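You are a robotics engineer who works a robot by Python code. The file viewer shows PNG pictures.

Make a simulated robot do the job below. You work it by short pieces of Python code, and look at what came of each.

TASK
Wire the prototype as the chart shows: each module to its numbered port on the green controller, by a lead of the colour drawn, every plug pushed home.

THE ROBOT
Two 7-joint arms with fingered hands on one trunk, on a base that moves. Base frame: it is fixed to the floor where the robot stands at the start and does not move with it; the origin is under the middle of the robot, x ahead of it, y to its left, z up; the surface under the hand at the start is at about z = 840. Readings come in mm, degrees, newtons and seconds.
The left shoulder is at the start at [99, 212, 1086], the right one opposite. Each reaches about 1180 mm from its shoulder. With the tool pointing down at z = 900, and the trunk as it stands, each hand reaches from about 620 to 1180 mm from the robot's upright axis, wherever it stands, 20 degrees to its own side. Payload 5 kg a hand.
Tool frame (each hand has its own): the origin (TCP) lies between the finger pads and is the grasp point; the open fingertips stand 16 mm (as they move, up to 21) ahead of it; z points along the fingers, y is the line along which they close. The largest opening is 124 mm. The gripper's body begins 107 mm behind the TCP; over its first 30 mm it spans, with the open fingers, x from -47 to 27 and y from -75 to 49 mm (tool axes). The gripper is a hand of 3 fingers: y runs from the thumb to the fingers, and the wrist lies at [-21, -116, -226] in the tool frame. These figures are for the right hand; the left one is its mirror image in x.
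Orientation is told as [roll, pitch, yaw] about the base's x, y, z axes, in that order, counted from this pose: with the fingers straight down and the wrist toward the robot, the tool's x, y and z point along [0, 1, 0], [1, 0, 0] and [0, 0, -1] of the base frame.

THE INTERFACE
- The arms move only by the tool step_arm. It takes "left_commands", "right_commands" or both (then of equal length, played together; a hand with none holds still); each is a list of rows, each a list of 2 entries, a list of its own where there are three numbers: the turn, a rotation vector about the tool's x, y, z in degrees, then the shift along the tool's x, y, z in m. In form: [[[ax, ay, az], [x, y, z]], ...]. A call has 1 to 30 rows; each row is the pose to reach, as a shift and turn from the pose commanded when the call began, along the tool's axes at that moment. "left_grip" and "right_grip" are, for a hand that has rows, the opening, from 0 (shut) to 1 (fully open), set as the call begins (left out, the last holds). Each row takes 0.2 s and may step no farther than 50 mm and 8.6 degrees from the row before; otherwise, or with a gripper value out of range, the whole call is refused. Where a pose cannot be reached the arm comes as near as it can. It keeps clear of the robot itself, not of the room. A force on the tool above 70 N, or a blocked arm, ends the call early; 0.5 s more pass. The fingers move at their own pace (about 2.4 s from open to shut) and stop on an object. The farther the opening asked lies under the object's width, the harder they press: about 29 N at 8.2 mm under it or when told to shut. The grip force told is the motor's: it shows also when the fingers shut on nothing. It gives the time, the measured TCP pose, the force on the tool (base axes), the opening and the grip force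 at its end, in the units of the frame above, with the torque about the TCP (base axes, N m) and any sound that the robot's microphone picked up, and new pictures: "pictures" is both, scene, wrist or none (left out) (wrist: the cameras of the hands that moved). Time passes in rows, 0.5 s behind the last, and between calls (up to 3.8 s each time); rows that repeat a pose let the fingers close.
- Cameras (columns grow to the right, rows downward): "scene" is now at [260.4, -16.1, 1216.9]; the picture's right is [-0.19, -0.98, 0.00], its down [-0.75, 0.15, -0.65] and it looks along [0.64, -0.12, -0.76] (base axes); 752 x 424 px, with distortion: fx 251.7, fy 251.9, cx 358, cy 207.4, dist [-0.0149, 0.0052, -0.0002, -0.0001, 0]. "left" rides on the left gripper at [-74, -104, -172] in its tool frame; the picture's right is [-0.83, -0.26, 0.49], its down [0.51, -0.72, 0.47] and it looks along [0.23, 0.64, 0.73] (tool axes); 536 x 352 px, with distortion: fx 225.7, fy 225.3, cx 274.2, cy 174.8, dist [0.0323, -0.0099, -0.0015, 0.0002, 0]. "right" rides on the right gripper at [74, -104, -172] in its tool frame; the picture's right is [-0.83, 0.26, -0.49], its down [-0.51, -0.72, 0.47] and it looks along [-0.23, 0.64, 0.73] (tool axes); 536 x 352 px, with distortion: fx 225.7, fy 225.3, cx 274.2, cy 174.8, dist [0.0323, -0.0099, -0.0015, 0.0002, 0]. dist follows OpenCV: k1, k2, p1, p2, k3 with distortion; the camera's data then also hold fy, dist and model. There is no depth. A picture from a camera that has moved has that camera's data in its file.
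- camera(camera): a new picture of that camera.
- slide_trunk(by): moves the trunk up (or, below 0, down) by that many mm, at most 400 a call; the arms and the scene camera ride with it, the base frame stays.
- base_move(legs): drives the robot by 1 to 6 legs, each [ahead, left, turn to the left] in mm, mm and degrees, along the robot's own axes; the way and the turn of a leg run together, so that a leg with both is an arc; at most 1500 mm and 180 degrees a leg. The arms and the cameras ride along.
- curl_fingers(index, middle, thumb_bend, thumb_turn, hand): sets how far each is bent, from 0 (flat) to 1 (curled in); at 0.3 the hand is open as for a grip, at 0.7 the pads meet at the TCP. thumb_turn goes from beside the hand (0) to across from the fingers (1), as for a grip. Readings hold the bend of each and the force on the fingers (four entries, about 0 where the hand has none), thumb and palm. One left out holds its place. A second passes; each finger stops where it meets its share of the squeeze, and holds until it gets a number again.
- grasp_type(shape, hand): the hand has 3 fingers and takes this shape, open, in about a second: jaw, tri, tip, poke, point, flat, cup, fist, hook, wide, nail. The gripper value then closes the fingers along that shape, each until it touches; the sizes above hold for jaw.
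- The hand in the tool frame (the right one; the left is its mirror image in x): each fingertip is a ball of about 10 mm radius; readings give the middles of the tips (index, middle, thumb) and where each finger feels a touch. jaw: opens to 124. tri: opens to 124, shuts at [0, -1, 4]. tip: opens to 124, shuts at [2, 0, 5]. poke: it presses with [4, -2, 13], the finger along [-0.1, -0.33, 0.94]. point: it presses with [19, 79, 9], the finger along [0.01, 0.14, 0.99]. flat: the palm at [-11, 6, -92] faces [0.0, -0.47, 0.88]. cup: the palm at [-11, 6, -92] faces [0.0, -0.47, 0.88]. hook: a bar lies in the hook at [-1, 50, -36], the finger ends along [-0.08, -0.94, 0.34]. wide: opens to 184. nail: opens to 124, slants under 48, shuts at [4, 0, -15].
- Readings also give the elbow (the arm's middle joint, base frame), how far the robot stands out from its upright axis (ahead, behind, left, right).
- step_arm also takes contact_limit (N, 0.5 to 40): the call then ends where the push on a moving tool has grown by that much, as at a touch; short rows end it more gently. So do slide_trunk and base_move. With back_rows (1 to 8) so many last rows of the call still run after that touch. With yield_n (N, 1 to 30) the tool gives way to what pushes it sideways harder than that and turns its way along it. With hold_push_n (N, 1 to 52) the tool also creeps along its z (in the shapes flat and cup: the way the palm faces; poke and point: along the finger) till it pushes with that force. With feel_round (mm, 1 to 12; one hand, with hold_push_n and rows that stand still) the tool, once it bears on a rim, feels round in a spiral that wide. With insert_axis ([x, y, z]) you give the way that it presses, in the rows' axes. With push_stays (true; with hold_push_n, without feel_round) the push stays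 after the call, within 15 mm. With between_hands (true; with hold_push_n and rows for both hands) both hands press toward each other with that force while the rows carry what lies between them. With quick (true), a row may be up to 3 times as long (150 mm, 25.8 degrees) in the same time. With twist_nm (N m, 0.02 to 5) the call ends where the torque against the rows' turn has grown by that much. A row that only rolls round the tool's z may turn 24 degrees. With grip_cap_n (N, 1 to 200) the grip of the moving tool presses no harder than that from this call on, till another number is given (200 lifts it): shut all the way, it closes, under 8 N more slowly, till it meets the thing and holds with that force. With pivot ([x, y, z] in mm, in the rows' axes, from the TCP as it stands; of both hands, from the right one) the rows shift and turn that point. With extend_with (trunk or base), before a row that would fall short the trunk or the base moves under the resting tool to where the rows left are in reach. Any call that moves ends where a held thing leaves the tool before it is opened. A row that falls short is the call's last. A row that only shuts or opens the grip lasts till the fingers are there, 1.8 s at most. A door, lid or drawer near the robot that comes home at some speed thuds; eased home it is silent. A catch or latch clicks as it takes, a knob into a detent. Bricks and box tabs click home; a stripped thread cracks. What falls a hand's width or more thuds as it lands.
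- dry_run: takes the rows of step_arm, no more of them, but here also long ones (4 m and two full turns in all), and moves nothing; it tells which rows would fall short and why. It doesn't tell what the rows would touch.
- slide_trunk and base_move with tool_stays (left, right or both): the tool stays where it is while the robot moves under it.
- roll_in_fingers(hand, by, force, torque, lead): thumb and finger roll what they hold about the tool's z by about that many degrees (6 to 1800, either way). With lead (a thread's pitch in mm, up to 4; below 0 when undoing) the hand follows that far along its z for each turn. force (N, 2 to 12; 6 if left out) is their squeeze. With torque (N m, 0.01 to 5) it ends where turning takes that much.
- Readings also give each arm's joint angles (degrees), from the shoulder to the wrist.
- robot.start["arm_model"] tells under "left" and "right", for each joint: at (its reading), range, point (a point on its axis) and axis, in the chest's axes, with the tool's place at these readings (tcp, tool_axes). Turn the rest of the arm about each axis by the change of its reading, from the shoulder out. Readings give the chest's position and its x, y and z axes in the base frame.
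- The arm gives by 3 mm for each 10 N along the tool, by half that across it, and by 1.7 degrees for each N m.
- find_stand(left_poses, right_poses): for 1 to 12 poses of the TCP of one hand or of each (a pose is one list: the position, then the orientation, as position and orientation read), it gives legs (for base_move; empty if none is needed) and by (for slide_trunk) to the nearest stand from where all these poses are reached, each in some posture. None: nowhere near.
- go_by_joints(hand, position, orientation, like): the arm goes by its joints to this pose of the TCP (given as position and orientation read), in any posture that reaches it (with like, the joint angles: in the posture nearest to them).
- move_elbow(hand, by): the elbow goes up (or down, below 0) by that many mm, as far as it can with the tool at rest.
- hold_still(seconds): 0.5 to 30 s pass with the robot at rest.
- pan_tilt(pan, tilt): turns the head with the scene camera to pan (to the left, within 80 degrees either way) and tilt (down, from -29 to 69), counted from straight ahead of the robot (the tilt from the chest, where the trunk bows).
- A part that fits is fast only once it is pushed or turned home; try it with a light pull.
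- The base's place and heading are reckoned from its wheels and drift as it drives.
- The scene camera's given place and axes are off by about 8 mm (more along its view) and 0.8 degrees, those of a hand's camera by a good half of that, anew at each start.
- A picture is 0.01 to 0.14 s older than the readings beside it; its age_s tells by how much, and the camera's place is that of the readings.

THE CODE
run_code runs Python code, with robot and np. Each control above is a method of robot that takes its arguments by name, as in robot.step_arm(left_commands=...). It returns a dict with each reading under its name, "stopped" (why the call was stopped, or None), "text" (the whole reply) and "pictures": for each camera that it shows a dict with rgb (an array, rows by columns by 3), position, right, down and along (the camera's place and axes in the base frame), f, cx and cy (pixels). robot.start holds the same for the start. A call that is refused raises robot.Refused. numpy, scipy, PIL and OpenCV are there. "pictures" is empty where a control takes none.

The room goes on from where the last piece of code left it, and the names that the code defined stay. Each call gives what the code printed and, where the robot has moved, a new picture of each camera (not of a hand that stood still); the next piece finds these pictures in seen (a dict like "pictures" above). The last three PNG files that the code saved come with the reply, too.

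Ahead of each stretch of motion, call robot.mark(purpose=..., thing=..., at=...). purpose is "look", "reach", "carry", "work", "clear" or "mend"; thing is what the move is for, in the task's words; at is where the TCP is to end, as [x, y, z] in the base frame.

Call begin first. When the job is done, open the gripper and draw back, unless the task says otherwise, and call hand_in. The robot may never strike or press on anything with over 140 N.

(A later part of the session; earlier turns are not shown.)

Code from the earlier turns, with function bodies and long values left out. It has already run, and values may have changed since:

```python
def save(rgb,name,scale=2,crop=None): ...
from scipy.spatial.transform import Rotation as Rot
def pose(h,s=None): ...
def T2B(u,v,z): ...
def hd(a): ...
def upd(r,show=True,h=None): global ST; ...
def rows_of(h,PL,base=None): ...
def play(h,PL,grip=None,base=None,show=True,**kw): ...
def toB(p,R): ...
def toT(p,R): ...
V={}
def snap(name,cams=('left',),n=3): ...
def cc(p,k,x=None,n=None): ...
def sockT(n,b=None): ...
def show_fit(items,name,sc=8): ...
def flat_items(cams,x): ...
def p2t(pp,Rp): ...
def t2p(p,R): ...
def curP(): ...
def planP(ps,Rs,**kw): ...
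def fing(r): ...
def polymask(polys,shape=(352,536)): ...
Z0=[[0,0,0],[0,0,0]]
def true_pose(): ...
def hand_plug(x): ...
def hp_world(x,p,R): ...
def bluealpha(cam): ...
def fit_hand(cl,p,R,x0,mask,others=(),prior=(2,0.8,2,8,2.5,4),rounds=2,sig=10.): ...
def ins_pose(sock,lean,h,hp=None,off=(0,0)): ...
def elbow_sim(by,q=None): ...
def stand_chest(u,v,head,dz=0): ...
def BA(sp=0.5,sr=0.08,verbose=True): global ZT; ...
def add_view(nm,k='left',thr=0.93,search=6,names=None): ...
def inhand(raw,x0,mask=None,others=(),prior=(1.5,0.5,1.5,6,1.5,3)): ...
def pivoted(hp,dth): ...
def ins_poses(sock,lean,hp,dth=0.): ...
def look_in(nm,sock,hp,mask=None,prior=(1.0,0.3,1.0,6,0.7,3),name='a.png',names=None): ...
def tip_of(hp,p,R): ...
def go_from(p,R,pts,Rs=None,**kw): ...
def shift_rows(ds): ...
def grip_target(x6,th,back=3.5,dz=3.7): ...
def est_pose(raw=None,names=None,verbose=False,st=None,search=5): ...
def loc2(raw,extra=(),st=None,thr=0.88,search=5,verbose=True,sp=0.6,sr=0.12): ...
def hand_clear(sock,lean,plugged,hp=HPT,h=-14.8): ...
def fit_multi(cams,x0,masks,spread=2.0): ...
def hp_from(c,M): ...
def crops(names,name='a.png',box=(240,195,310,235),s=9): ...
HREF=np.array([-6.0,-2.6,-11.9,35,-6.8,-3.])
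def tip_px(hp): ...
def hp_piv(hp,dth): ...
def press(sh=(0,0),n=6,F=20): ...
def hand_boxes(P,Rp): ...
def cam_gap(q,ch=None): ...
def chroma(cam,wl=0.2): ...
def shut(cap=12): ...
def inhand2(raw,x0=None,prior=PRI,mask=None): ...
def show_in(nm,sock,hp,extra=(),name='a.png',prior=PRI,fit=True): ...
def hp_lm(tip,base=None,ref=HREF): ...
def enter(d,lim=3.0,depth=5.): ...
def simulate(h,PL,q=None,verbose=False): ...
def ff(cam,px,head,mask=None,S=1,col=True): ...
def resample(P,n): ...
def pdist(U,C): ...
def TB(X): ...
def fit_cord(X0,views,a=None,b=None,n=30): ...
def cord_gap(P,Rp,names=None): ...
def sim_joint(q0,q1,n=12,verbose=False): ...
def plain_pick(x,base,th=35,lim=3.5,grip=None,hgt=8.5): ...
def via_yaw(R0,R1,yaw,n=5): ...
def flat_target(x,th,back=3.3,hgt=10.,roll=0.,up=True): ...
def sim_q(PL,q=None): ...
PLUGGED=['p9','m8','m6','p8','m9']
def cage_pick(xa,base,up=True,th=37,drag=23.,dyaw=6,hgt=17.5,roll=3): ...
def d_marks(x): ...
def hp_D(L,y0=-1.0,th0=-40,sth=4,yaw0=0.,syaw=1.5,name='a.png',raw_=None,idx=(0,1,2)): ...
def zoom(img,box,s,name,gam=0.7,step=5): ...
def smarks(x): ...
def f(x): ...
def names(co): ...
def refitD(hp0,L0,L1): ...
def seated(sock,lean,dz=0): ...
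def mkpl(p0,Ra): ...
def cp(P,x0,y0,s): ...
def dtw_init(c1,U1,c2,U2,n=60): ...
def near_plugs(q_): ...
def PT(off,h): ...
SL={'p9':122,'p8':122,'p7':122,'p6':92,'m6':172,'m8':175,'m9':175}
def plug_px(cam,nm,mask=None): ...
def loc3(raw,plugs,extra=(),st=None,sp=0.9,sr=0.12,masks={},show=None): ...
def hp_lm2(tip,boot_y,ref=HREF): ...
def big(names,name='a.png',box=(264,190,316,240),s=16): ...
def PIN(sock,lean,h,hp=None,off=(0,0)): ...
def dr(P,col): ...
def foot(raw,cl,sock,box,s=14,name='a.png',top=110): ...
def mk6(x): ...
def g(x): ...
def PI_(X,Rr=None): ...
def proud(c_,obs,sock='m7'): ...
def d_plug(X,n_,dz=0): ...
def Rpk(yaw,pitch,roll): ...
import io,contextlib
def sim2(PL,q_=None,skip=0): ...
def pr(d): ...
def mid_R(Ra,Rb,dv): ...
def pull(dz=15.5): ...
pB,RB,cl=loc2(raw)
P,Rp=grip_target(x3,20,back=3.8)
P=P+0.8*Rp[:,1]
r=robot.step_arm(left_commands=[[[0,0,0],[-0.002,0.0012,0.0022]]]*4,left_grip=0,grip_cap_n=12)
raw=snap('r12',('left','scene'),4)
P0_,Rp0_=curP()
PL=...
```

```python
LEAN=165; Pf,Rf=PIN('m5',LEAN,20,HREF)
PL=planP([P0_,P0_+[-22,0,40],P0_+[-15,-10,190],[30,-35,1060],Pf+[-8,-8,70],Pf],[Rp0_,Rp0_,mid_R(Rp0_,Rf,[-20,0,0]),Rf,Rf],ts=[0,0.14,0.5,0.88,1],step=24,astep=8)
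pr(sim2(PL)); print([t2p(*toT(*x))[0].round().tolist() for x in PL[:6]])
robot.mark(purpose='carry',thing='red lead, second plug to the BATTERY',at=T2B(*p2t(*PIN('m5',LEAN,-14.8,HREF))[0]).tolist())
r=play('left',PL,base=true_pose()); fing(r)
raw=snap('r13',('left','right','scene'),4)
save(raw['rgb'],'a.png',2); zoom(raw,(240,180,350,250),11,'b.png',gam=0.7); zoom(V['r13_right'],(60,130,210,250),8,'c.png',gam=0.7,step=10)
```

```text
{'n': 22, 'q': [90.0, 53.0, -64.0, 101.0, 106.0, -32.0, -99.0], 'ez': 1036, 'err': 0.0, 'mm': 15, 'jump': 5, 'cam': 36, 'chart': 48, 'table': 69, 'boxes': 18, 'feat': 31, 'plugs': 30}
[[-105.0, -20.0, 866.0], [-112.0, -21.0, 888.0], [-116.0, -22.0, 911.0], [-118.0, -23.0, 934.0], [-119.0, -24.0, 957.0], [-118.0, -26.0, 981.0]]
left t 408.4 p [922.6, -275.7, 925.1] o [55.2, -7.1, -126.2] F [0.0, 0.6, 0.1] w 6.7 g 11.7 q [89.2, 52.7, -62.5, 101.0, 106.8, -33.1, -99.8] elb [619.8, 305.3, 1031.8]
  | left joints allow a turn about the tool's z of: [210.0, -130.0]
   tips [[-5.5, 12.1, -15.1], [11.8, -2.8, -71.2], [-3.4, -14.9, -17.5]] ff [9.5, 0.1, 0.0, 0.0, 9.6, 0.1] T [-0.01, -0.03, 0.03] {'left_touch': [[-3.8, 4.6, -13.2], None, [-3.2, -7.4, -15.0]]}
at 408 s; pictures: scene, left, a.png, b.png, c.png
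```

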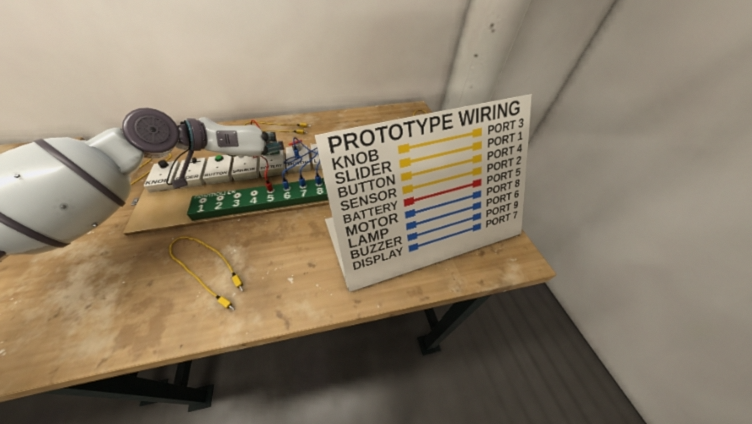

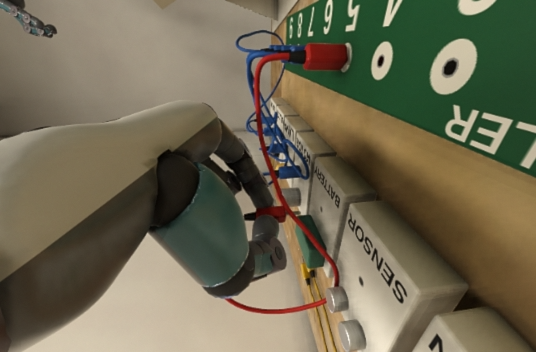

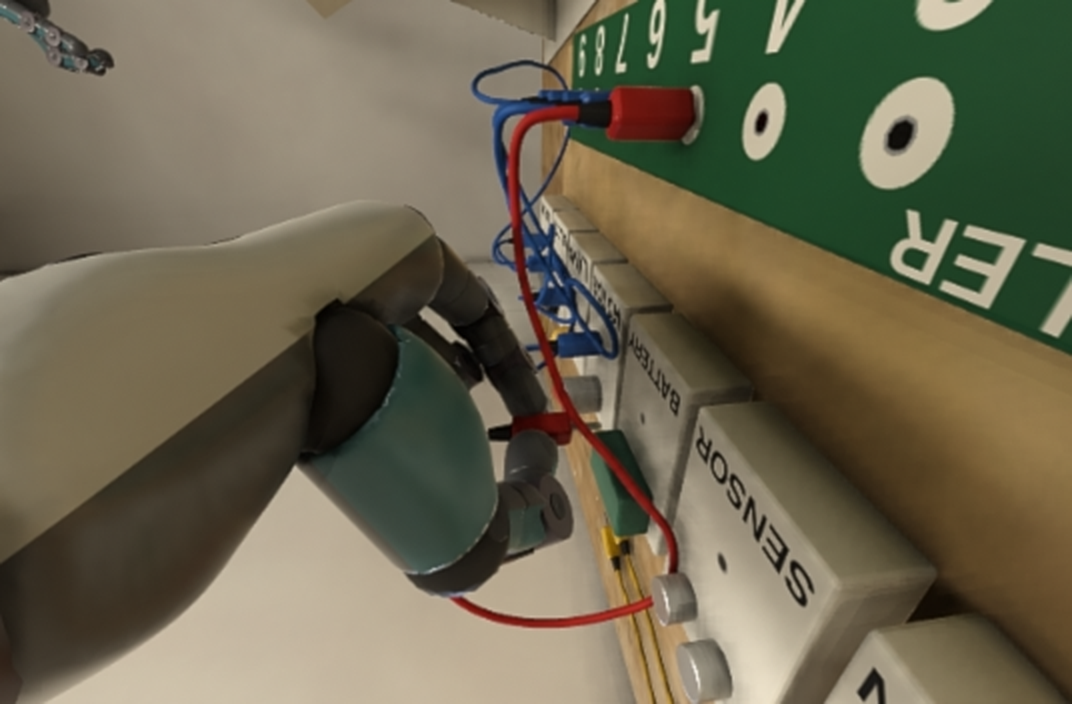

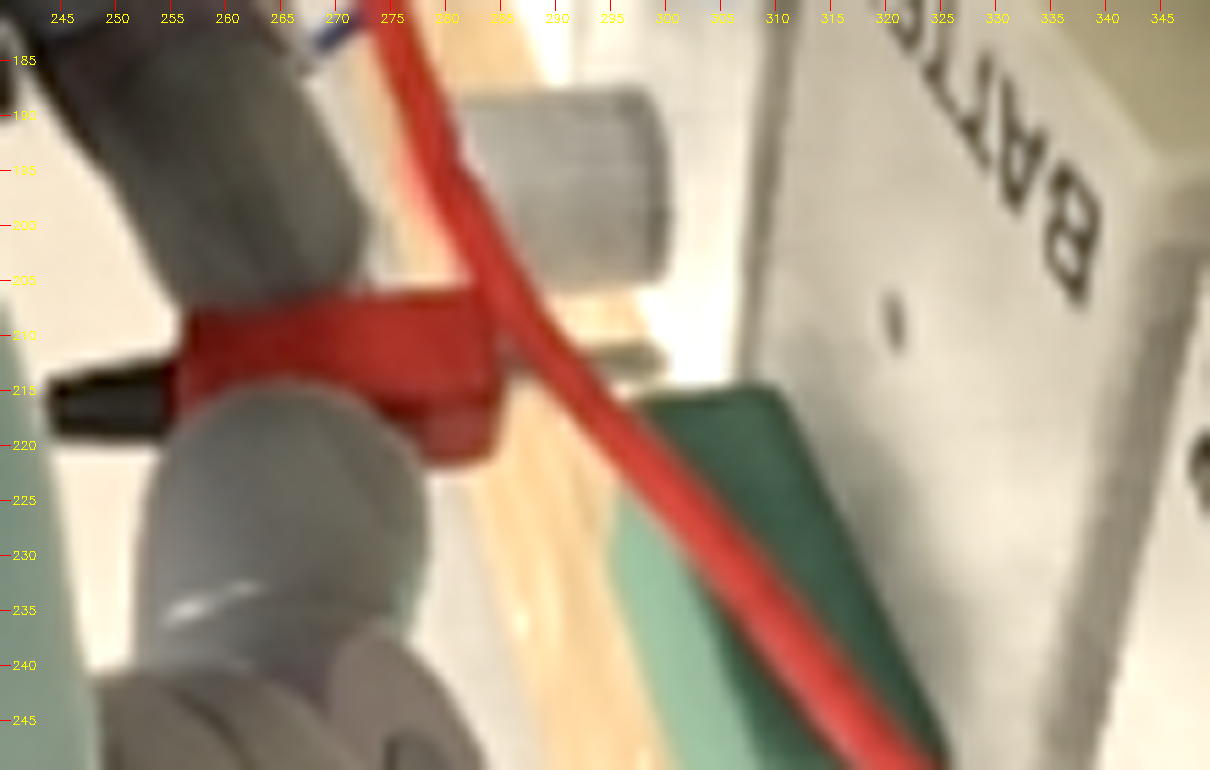

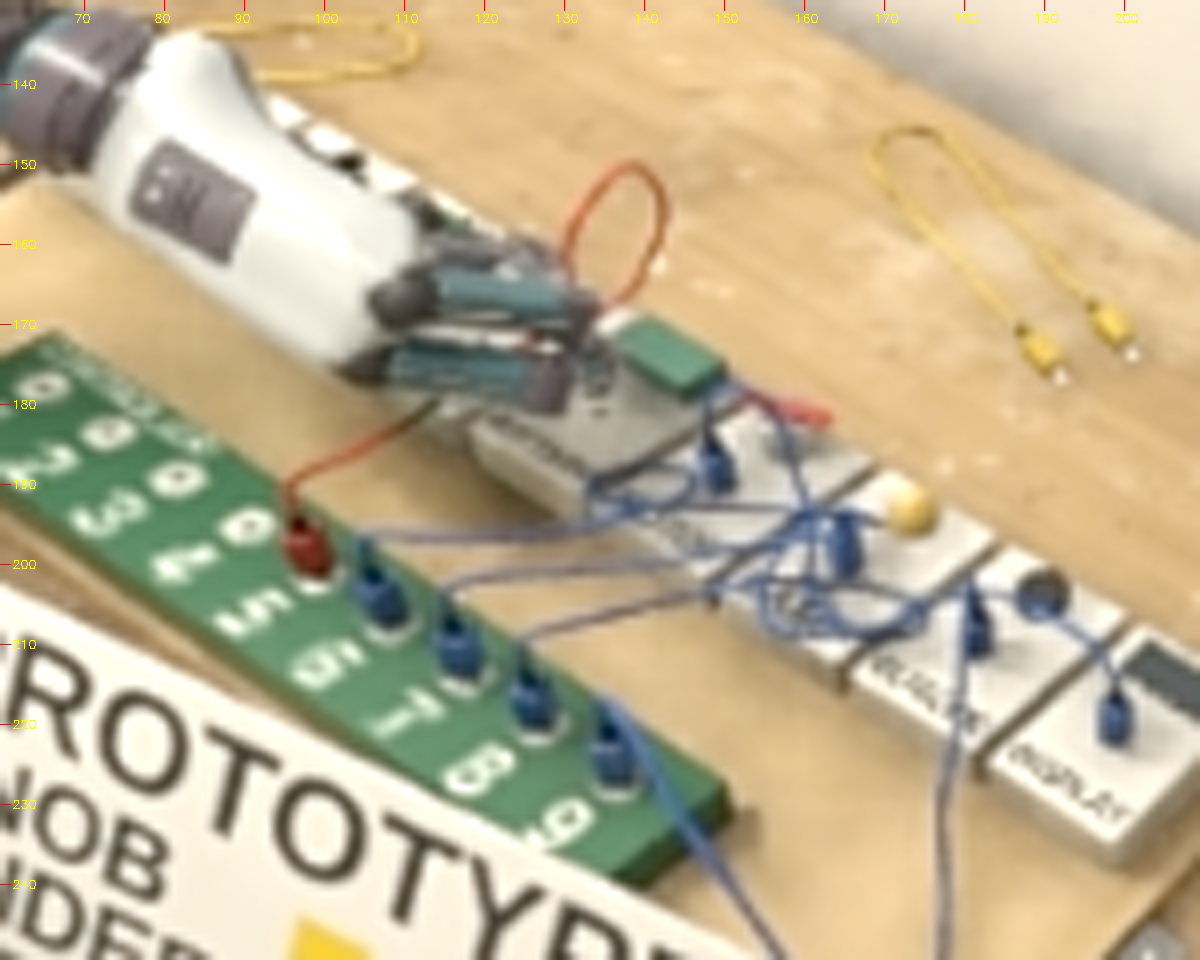

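```python
HP=hp_lm2(np.array([299.9,212.3]),216.4)
pB,RB,cl=loc2(raw); p,R=toT(pB,RB)
d=tip_of(HP,p,R)-sockT('m5'); print(d.round(1),hp_world(HP,p,R)[1][:,0].round(3))
P,Rp=PIN('m5',LEAN,3.5,HP); P0_,Rp0_=t2p(p,R); print((P-P0_).round(1),np.degrees(Rot.from_matrix(Rp@Rp0_.T).as_rotvec()).round(1))
r=play('left',planP([P0_,P],[Rp0_,Rp],step=10),base=(pB,RB)); 
raw=snap('r14',('left',),4); pB,RB,cl=loc2(raw); p,R=toT(pB,RB)
d=tip_of(HP,p,R)-sockT('m5'); print(d.round(1),hp_world(HP,p,R)[1][:,0].round(3))
big(['r13','r14'],'a.png',box=(245,190,330,235),s=9)
```

```text
lm2 [1.1 0.2 1.1 0.7] [ -6.9  -2.1 -11.4  36.1  -6.9  -3. ] [0.  0.  0.1 0.3 0.2 0.7]
n [-0.58  0.65  0.3  -0.1  -0.01 -0.03] {'p3': [0.5, -0.1], 'p4': [-0.0, 0.1], 'm4': [-0.2, -0.2]}
[ 1.2  0.7 19.8] [ 0.019 -0.011 -1.   ]
[ -0.6  -1.  -16.2] [0.6 1.1 0.2]
left t 409.3 p [923.6, -278.0, 908.2] o [54.0, -6.6, -126.0] F [0.3, -0.9, -0.5] w 6.7 g 11.9 q [89.5, 52.3, -64.1, 100.4, 106.6, -32.8, -99.8] elb [621.7, 301.0, 1029.1]
  | left joints allow a turn about the tool's z of: [210.0, -30.0]
n [-0.24  1.24 -0.54 -0.11 -0.01  0.04] {'p3': [0.1, -0.1], 'p4': [-0.1, 0.2], 'm4': [0.1, -0.4]}
[ 1.4 -1.   3.4] [ 0.002  0.004 -1.   ]
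at 409 s; pictures: scene, left, a.png
```

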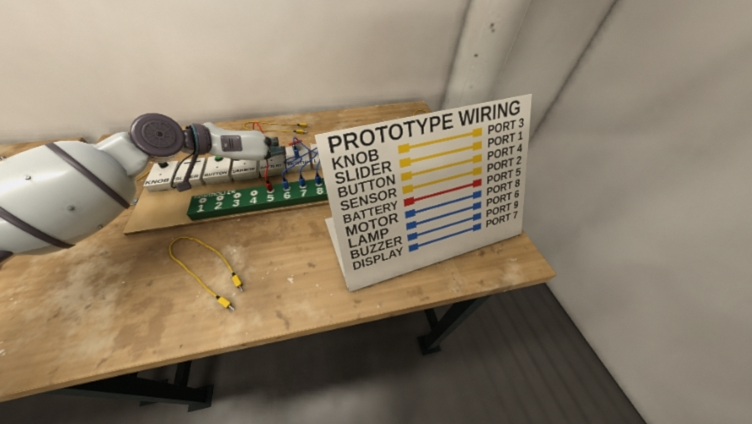

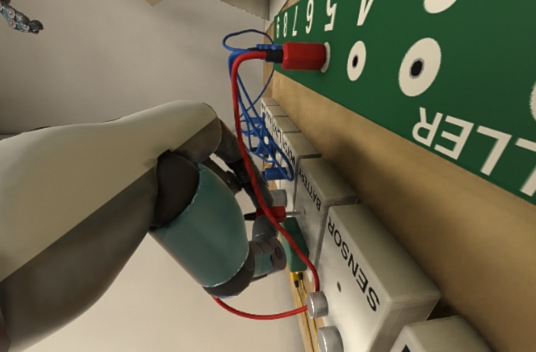

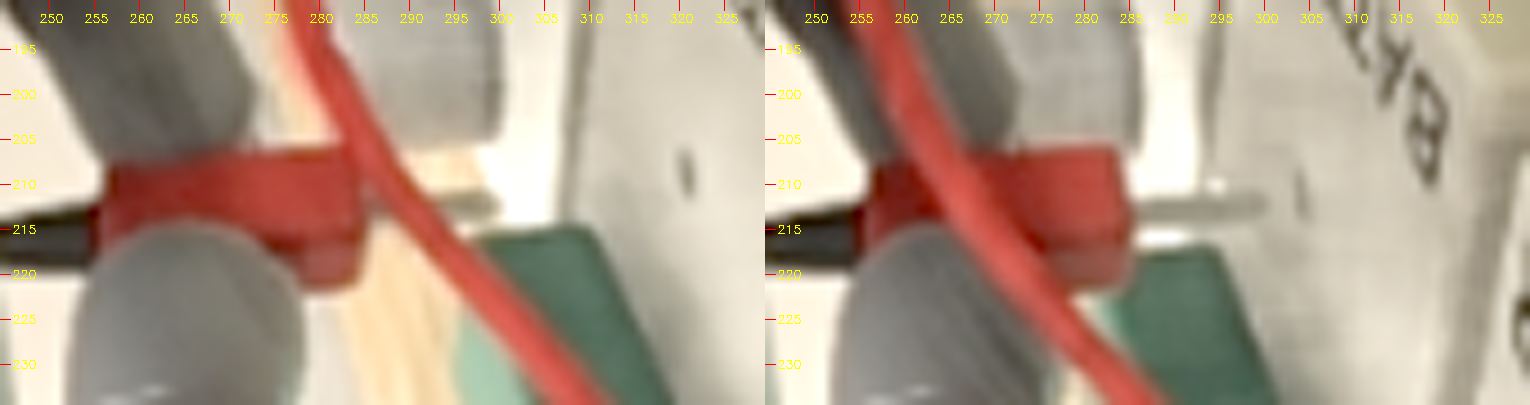

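```python
robot.mark(purpose='work',thing='red plug into the BATTERY',at=T2B(*p2t(*PIN('m5',LEAN,-14.8,HP))[0]).tolist())
r=enter(d,lim=4,depth=4.5)
raw=snap('r15',('left',),4); pB,RB,cl=loc2(raw); p,R=toT(pB,RB); print((tip_of(HP,p,R)-sockT('m5')).round(1))
big(['r14','r15'],'a.png',box=(245,190,330,235),s=9)
```

```text
left t 410.2 p [921.5, -276.0, 901.3] o [54.1, -6.6, -126.0] F [0.9, 1.2, 2.0] w 6.7 g 11.9 q [88.7, 52.3, -63.9, 100.3, 106.6, -32.5, -100.4] elb [618.3, 299.9, 1026.3]
  | left joints allow a turn about the tool's z of: [210.0, -250.0]
   tips [[-5.5, 12.1, -15.1], [11.8, -2.8, -71.2], [-3.4, -14.9, -17.5]] ff [10.3, 0.0, 0.1, 0.1, 10.3, 0.0] T [0.03, 0.02, -0.02] {'left_touch': [[-4.0, 4.6, -13.3], None, [-3.0, -6.5, -14.1]]}
n [ 0.02  1.4   0.42 -0.05 -0.01  0.03] {'p3': [0.0, -0.5], 'p4': [-0.0, 0.0]}
[-0.4 -1.  -3.6]
at 410 s; pictures: scene, left, a.png
```

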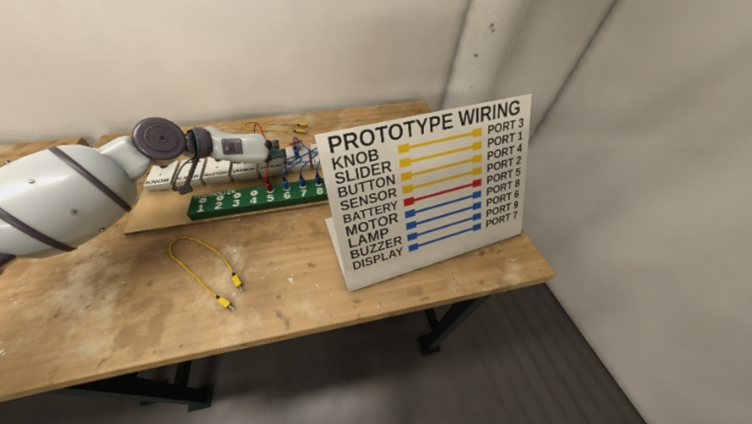

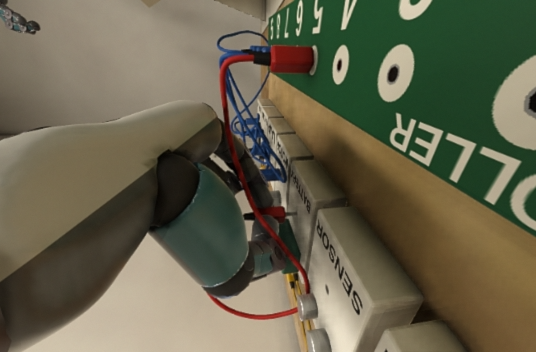

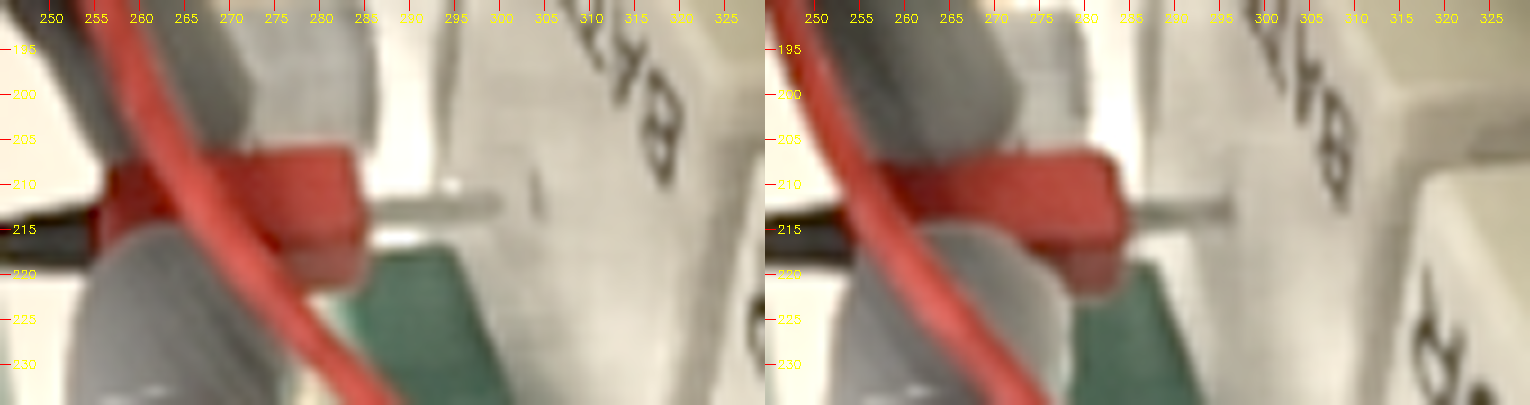

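```python
r=press(0.5*hd(LEAN)[:2],n=9,F=24)
raw=snap('r16',('left',),4)
if 'snap' in r['text']:
    r=pull(14); raw=snap('r17',('left',),4); big(['r16','r17'],'a.png',box=(245,190,330,235),s=9)
else: big(['r15','r16'],'a.png',box=(245,190,330,235),s=9)
```

```text
left t 412.4 p [920.6, -276.2, 885.9] o [54.1, -6.8, -126.0] F [0.4, 3.3, 20.9] w 5.5 g 29.4 q [86.9, 51.9, -63.3, 99.6, 106.9, -32.2, -101.9] elb [614.0, 301.4, 1018.1]
  | left joints allow a turn about the tool's z of: [210.0, -250.0] | heard: snap
   tips [[-6.1, 11.5, -14.8], [11.8, -2.8, -71.2], [2.2, -13.6, -18.2]] ff [26.0, 0.0, 0.0, 0.1, 29.6, 0.0] T [0.11, 0.15, -0.01] {'left_touch': [[-1.3, 5.6, -8.0], None, [2.4, -5.5, -11.0]]}
left t 413.2 p [920.8, -275.2, 887.5] o [53.7, -6.6, -125.9] F [-1.6, 2.9, -3.6] w 4.6 g 29.1 q [87.2, 52.0, -63.2, 99.9, 106.3, -32.8, -101.0] elb [619.5, 300.6, 1018.2]
  | left joints allow a turn about the tool's z of: [210.0, -250.0]
   tips [[-5.7, 12.3, -13.4], [11.8, -2.8, -71.2], [0.6, -13.9, -17.3]] ff [25.6, 0.1, 0.0, 0.1, 27.2, 0.0] T [-0.01, 0.0, 0.02] {'left_touch': [[-1.9, 5.6, -9.2], None, [1.6, -5.8, -11.1]]}
at 413 s; pictures: scene, left, a.png
```

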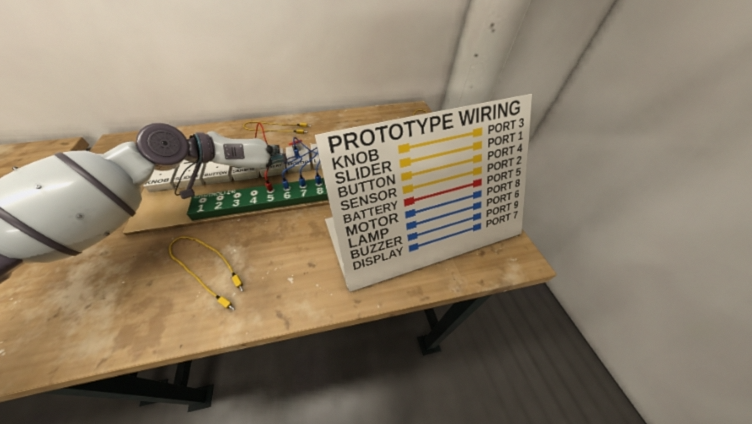

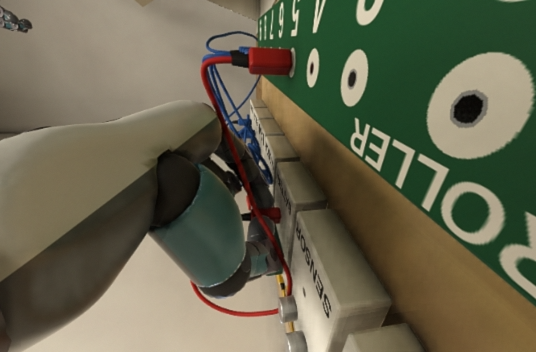

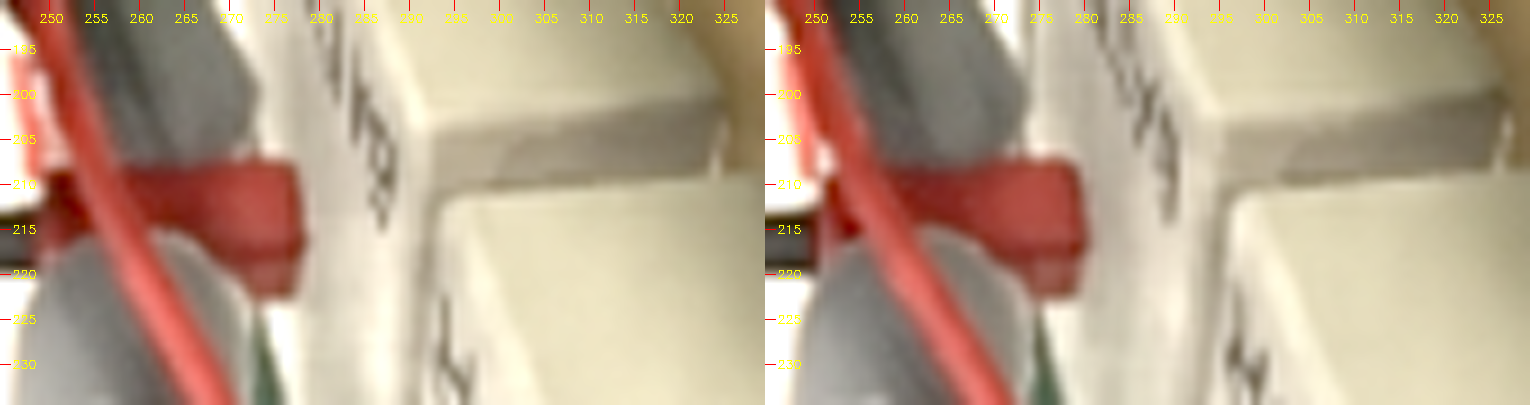

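```python
robot.mark(purpose='clear',thing='red plug in the BATTERY',at=(pose('left')[0]+[-30,20,50]).tolist())
r=robot.step_arm(left_commands=[Z0],left_grip=22/124); upd(r,True,'left'); fing(r)
PLUGGED.append('m5'); SL['m5']=LEAN
raw=snap('y0',('scene',),4); cs=cc(raw,'scene')
ya=ff(cs,(224,302),-133,None); yb=ff(cs,(236,281),-153,None); print(ya.round(1),yb.round(1))
show_fit(flat_items([cs],ya)+flat_items([cs],yb),'a.png')
P0_,Rp0_=curP()
P,Rp=flat_target(ya,32,hgt=17.5,roll=3); Ph=P-32*Rp[:,2]
P1=P0_-24*Rp0_[:,2]+[0,0,10]; P2=P0_-48*Rp0_[:,2]+[0,0,45]
for dv in ([0,0,0],[20,0,0],[-20,0,0],[0,20,0],[0,-20,0],[0,0,20],[0,0,-20]):
    PL=planP([P0_,P1,P2],[Rp0_,Rp0_],step=16,e1=False)+planP([P2,P2+[-40,15,50],Ph+[80,20,190],Ph-50*Rp[:,2],Ph],[Rp0_,mid_R(Rp0_,Rp,dv),Rp,Rp],ts=[0,0.45,0.88,1],step=36,astep=8,e0=False)
    print(dv,end=' '); pr(sim2(PL+planP([Ph,P],[Rp,Rp]),skip=4))
```

```text
left t 414.9 p [920.7, -275.2, 887.9] o [53.8, -6.6, -125.9] F [-0.4, 0.7, 0.5] w 23.0 g 0.1 q [87.1, 52.0, -63.1, 99.9, 106.4, -32.7, -101.2] elb [615.7, 300.9, 1017.8]
  | left joints allow a turn about the tool's z of: [210.0, -250.0]
   tips [[-5.0, 20.9, -13.9], [13.3, -3.5, -57.2], [-2.9, -22.1, -16.3]] ff [0.0, 0.1, 0.0, 0.0, 0.0, 0.0] T [0.02, 0.02, 0.03] {}
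[-251.7   89.7 -132.5] [-212.4   70.5 -153.3]
[0, 0, 0] {'n': 24, 'q': [85.0, 87.0, -79.0, 134.0, 108.0, -30.0, -4.0], 'ez': 1155, 'err': 0.0, 'mm': 10, 'jump': 11, 'cam': 99, 'table': 58, 'boxes': 63, 'feat': 71, 'plugs': 38}
[20, 0, 0] {'n': 25, 'q': [89.0, 87.0, -84.0, 134.0, 108.0, -30.0, -4.0], 'ez': 1156, 'err': 0.0, 'mm': 10, 'jump': 16, 'cam': 99, 'table': 58, 'boxes': 63, 'feat': 71, 'plugs': 38}
[-20, 0, 0] {'n': 24, 'q': [70.0, 87.0, -64.0, 134.0, 107.0, -31.0, -4.0], 'ez': 1150, 'err': 0.0, 'mm': 10, 'jump': 10, 'cam': 99, 'table': 58, 'boxes': 63, 'feat': 71, 'plugs': 38}
[0, 20, 0] {'n': 24, 'q': [87.0, 87.0, -82.0, 134.0, 108.0, -30.0, -4.0], 'ez': 1156, 'err': 0.0, 'mm': 10, 'jump': 10, 'cam': 99, 'table': 58, 'boxes': 63, 'feat': 71, 'plugs': 38}
[0, -20, 0] {'n': 26, 'q': [81.0, 87.0, -75.0, 134.0, 107.0, -30.0, -4.0], 'ez': 1153, 'err': 0.0, 'mm': 7, 'jump': 10, 'cam': 99, 'table': 58, 'boxes': 63, 'feat': 71, 'plugs': 38}
[0, 0, 20] {'n': 24, 'q': [85.0, 87.0, -80.0, 134.0, 108.0, -30.0, -4.0], 'ez': 1155, 'err': 0.0, 'mm': 6, 'jump': 14, 'cam': 99, 'table': 58, 'boxes': 63, 'feat': 71, 'plugs': 38}
[0, 0, -20] {'n': 25, 'q': [83.0, 87.0, -78.0, 134.0, 107.0, -30.0, -4.0], 'ez': 1154, 'err': 0.0, 'mm': 10, 'jump': 8, 'cam': 99, 'table': 58, 'boxes': 63, 'feat': 71, 'plugs': 38}
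at 415 s; pictures: scene, left, a.png
```

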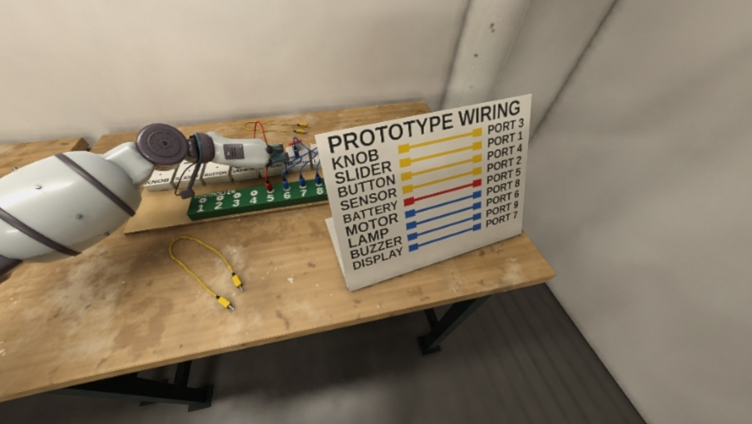

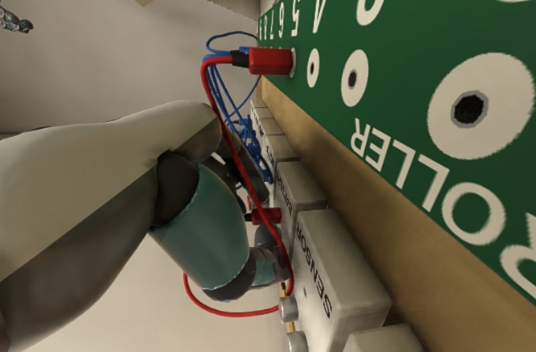

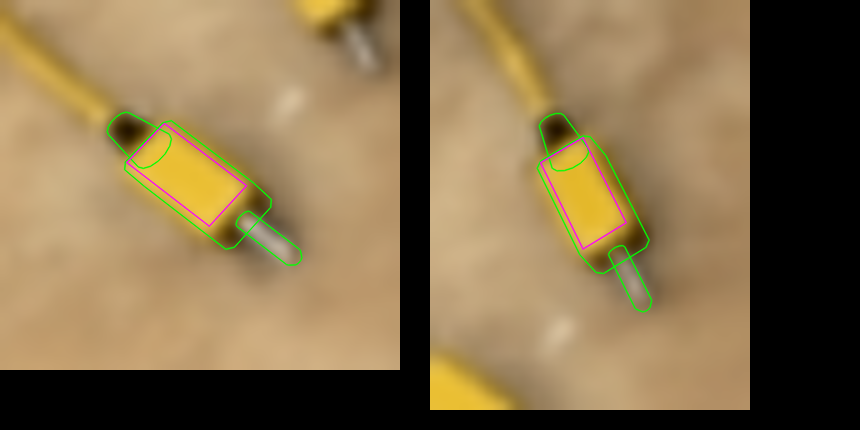

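```python
PL=planP([P0_,P1,P2],[Rp0_,Rp0_],step=16,e1=False)+planP([P2,P2+[-40,15,50],Ph+[90,20,170],Ph-50*Rp[:,2],Ph],[Rp0_,mid_R(Rp0_,Rp,[0,0,-15]),Rp,Rp],ts=[0,0.45,0.88,1],step=36,astep=8,e0=False)
with contextlib.redirect_stdout(io.StringIO()): PLc,x1=cage_pick(ya,toB(*p2t(Ph,Rp)),True)
d=sim2(PL,skip=4); pr(d); pr(sim2(PLc,d['q']))
bs=true_pose()
dr_=robot.dry_run(left_commands=rows_of('left',PL+PLc[2::2],bs)); print(dr_['text'])
if 'every row' in dr_['text']:
    robot.mark(purpose='reach',thing='yellow lead in front, first plug',at=T2B(*p2t(P,Rp)[0]).tolist())
    r=play('left',PL,base=bs); fing(r)
    raw=snap('y1',('left','scene','right'),4); pB,RB,cl=loc2(raw)
    zoom(raw,(240,170,330,255),11,'a.png',gam=0.8); zoom(V['y1_right'],(60,130,210,250),8,'c.png',gam=0.7,step=10)
```

```text
{'n': 22, 'q': [85.0, 89.0, -75.0, 133.0, 112.0, -33.0, -6.0], 'ez': 1164, 'err': 0.0, 'mm': 11, 'jump': 9, 'cam': 99, 'table': 85, 'boxes': 63, 'feat': 71, 'plugs': 38}
{'n': 9, 'q': [83.0, 87.0, -78.0, 130.0, 118.0, -37.0, -14.0], 'ez': 1150, 'err': 0.0, 'mm': 9, 'jump': 4, 'cam': 99, 'table': 43}
every row is in reach
left fingertips at the last pose, as now bent (base frame): [[590.0, -72.0, 848.0], [613.0, -30.0, 871.0], [571.0, -33.0, 848.0]]
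left t 419.8 p [600.6, -61.8, 871.0] o [-32.3, -3.7, -56.1] F [0.0, 0.5, 0.2] w 22.5 g 0.1 q [81.3, 89.1, -71.7, 133.3, 111.8, -32.9, -5.6] elb [429.9, 487.3, 1166.4]
  | left joints allow a turn about the tool's z of: [190.0, -50.0]
   tips [[-5.0, 20.9, -13.9], [11.5, -3.6, -55.4], [-2.9, -22.1, -16.3]] ff [0.1, 0.0, 0.0, 0.1, 0.0, 0.0] T [0.02, 0.02, -0.03] {}
n [-0.14  0.21 -0.08 -0.04 -0.05 -0.06] {'m3': [0.0, -0.0]}
at 420 s; pictures: scene, left, a.png, c.png
```

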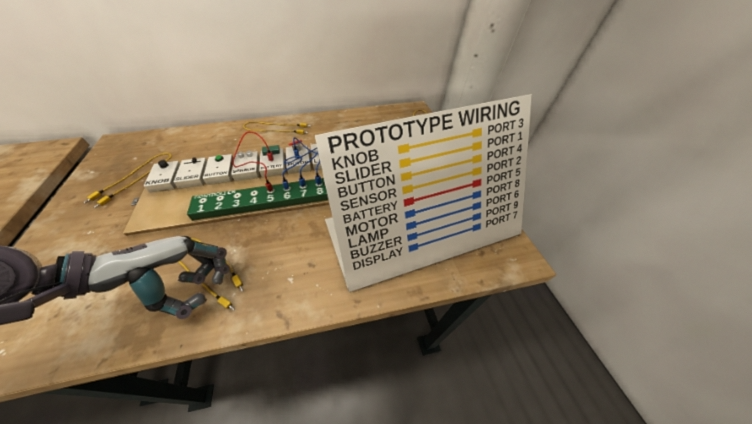

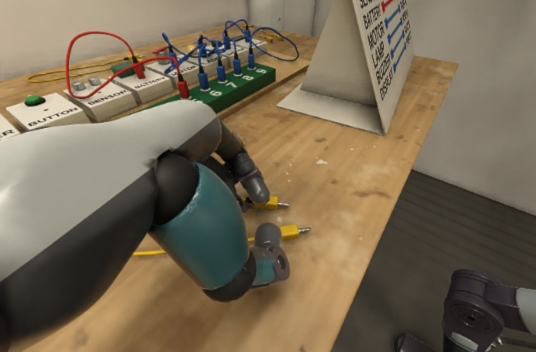

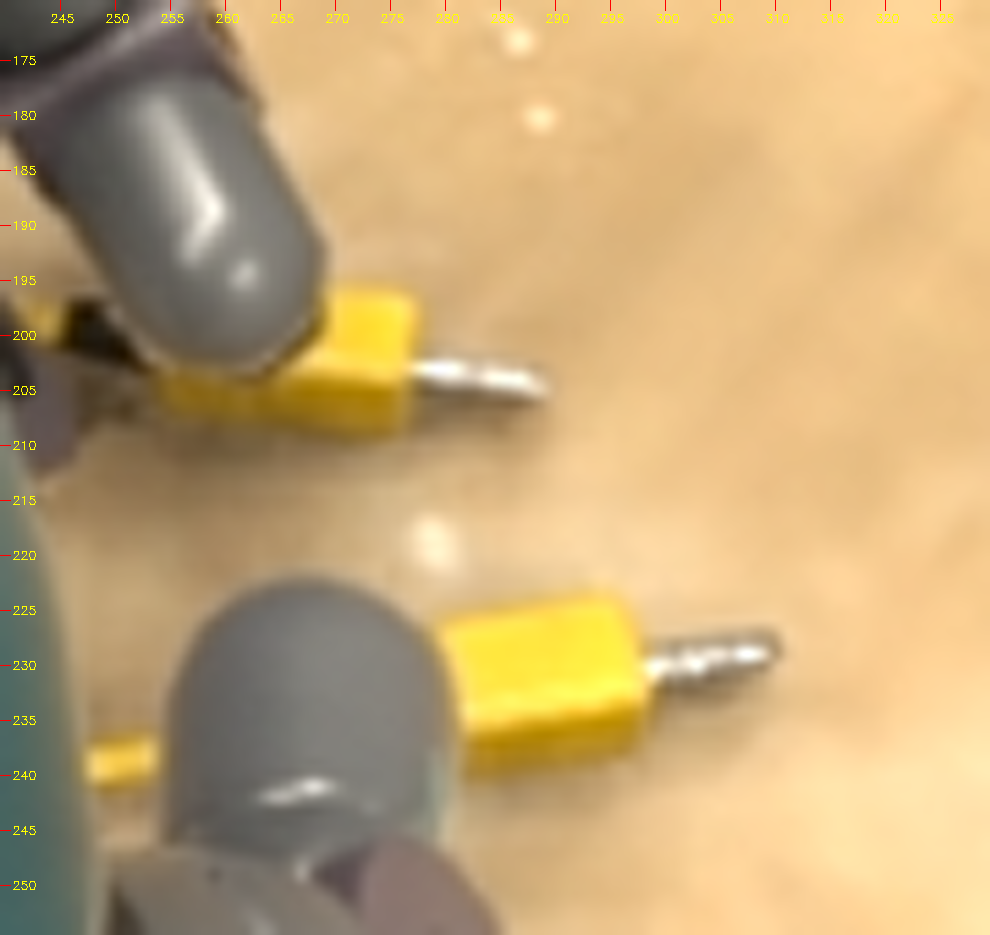

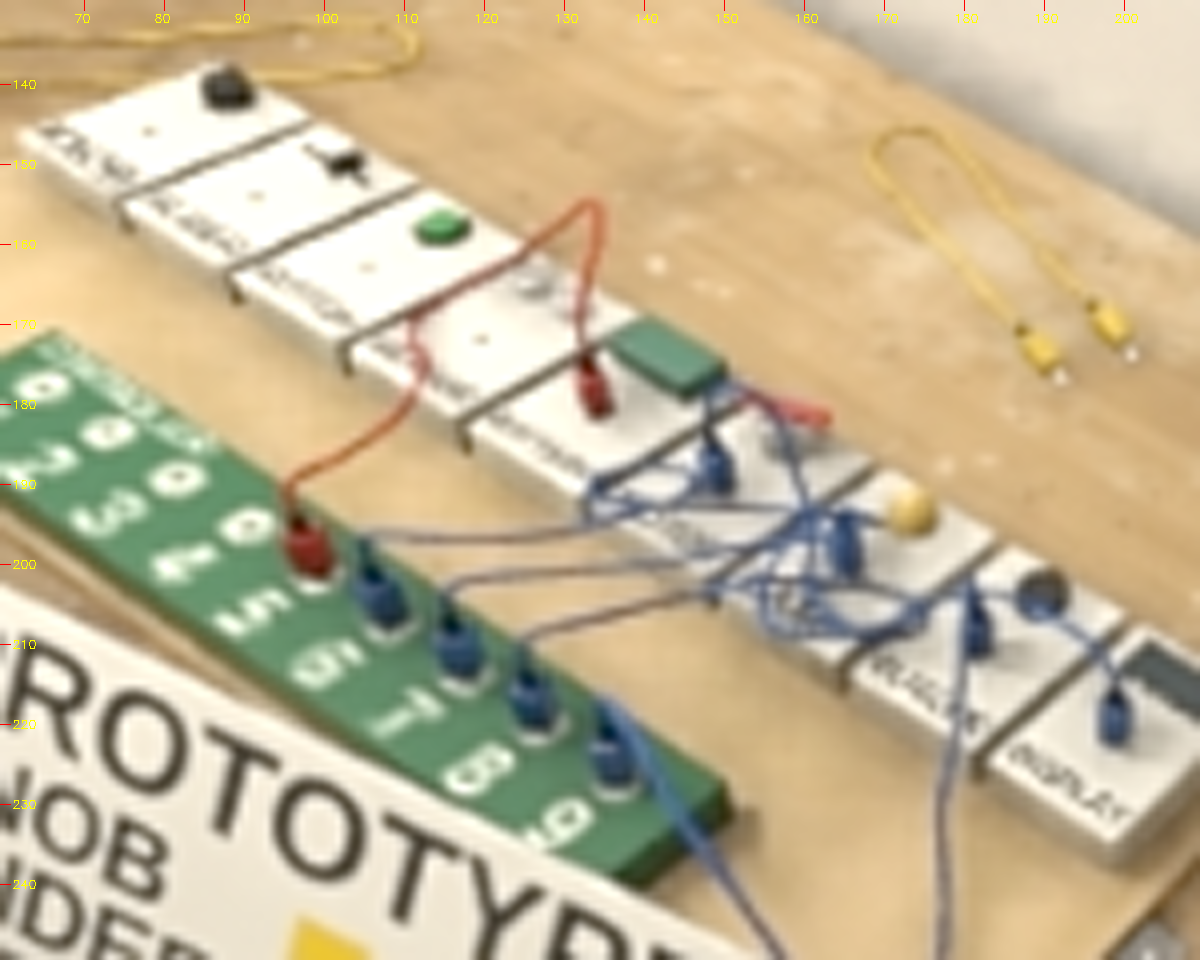

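```python
mk2=polymask([[(252,221),(274,221),(283,231),(283,246),(294,258),(294,300),(236,300),(236,221)],[(236,160),(266,170),(271,192),(269,201),(260,205),(246,204),(246,226),(236,226)]])
xa=ff(cl,(286,232),-133,mk2); xb=ff(cl,(265,202),-153,mk2); print(xa.round(1),xb.round(1))
show_fit(flat_items([cl],xa)+flat_items([cl],xb),'b.png')
if np.linalg.norm(xa[:2]-ya[:2])<6 and abs(xa[2]-ya[2])<6:
    PL,x1=cage_pick(xa,(pB,RB),True); print(x1)
    r=play('left',PL,17/124,base=(pB,RB),contact_limit=4); fing(r)
    raw=snap('y2',('left',),4)
    zoom(raw,(235,170,335,250),11,'a.png',gam=0.8)
```

```text
[-252.2   88.6 -132.7] [-213.1   69.4 -151.2]
n 9 q_end [ 79.  87. -74. 130. 118. -37. -13.] elbowT [-557.  570. 1150.] err 0.0001 margin 9 cam 99 jump 4 {'table': 43, 'boxes': 137}
[-264.30375565   99.79169467 -136.67122082]
left t 423.3 p [577.5, -54.9, 836.4] o [-36.7, 0.0, -60.7] F [0.1, 0.6, 1.2] w 17.1 g 0.1 q [78.1, 86.7, -72.6, 130.3, 117.5, -37.3, -12.7] elb [441.1, 482.0, 1150.9]
STOPPED: stopped in row 9 (left hand): the force on the tool changed by as much as was asked; the commanded pose now lies on the row's line, as far along as the tool got
  | left joints allow a turn about the tool's z of: [180.0, -150.0] | stopped in row 9 (left hand): the force on the tool changed by as much as was asked; the commanded pose now lies on the row's line, as far along as the tool got
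   tips [[-4.5, 18.2, -13.9], [13.0, -4.3, -57.5], [-3.3, -19.5, -17.7]] ff [0.0, 0.0, 0.1, 0.1, 0.5, 0.0] T [0.02, 0.02, -0.01] {'left_touch': [None, None, [3.0, -21.1, -6.9]]}
at 423 s; pictures: scene, left, b.png, a.png
```

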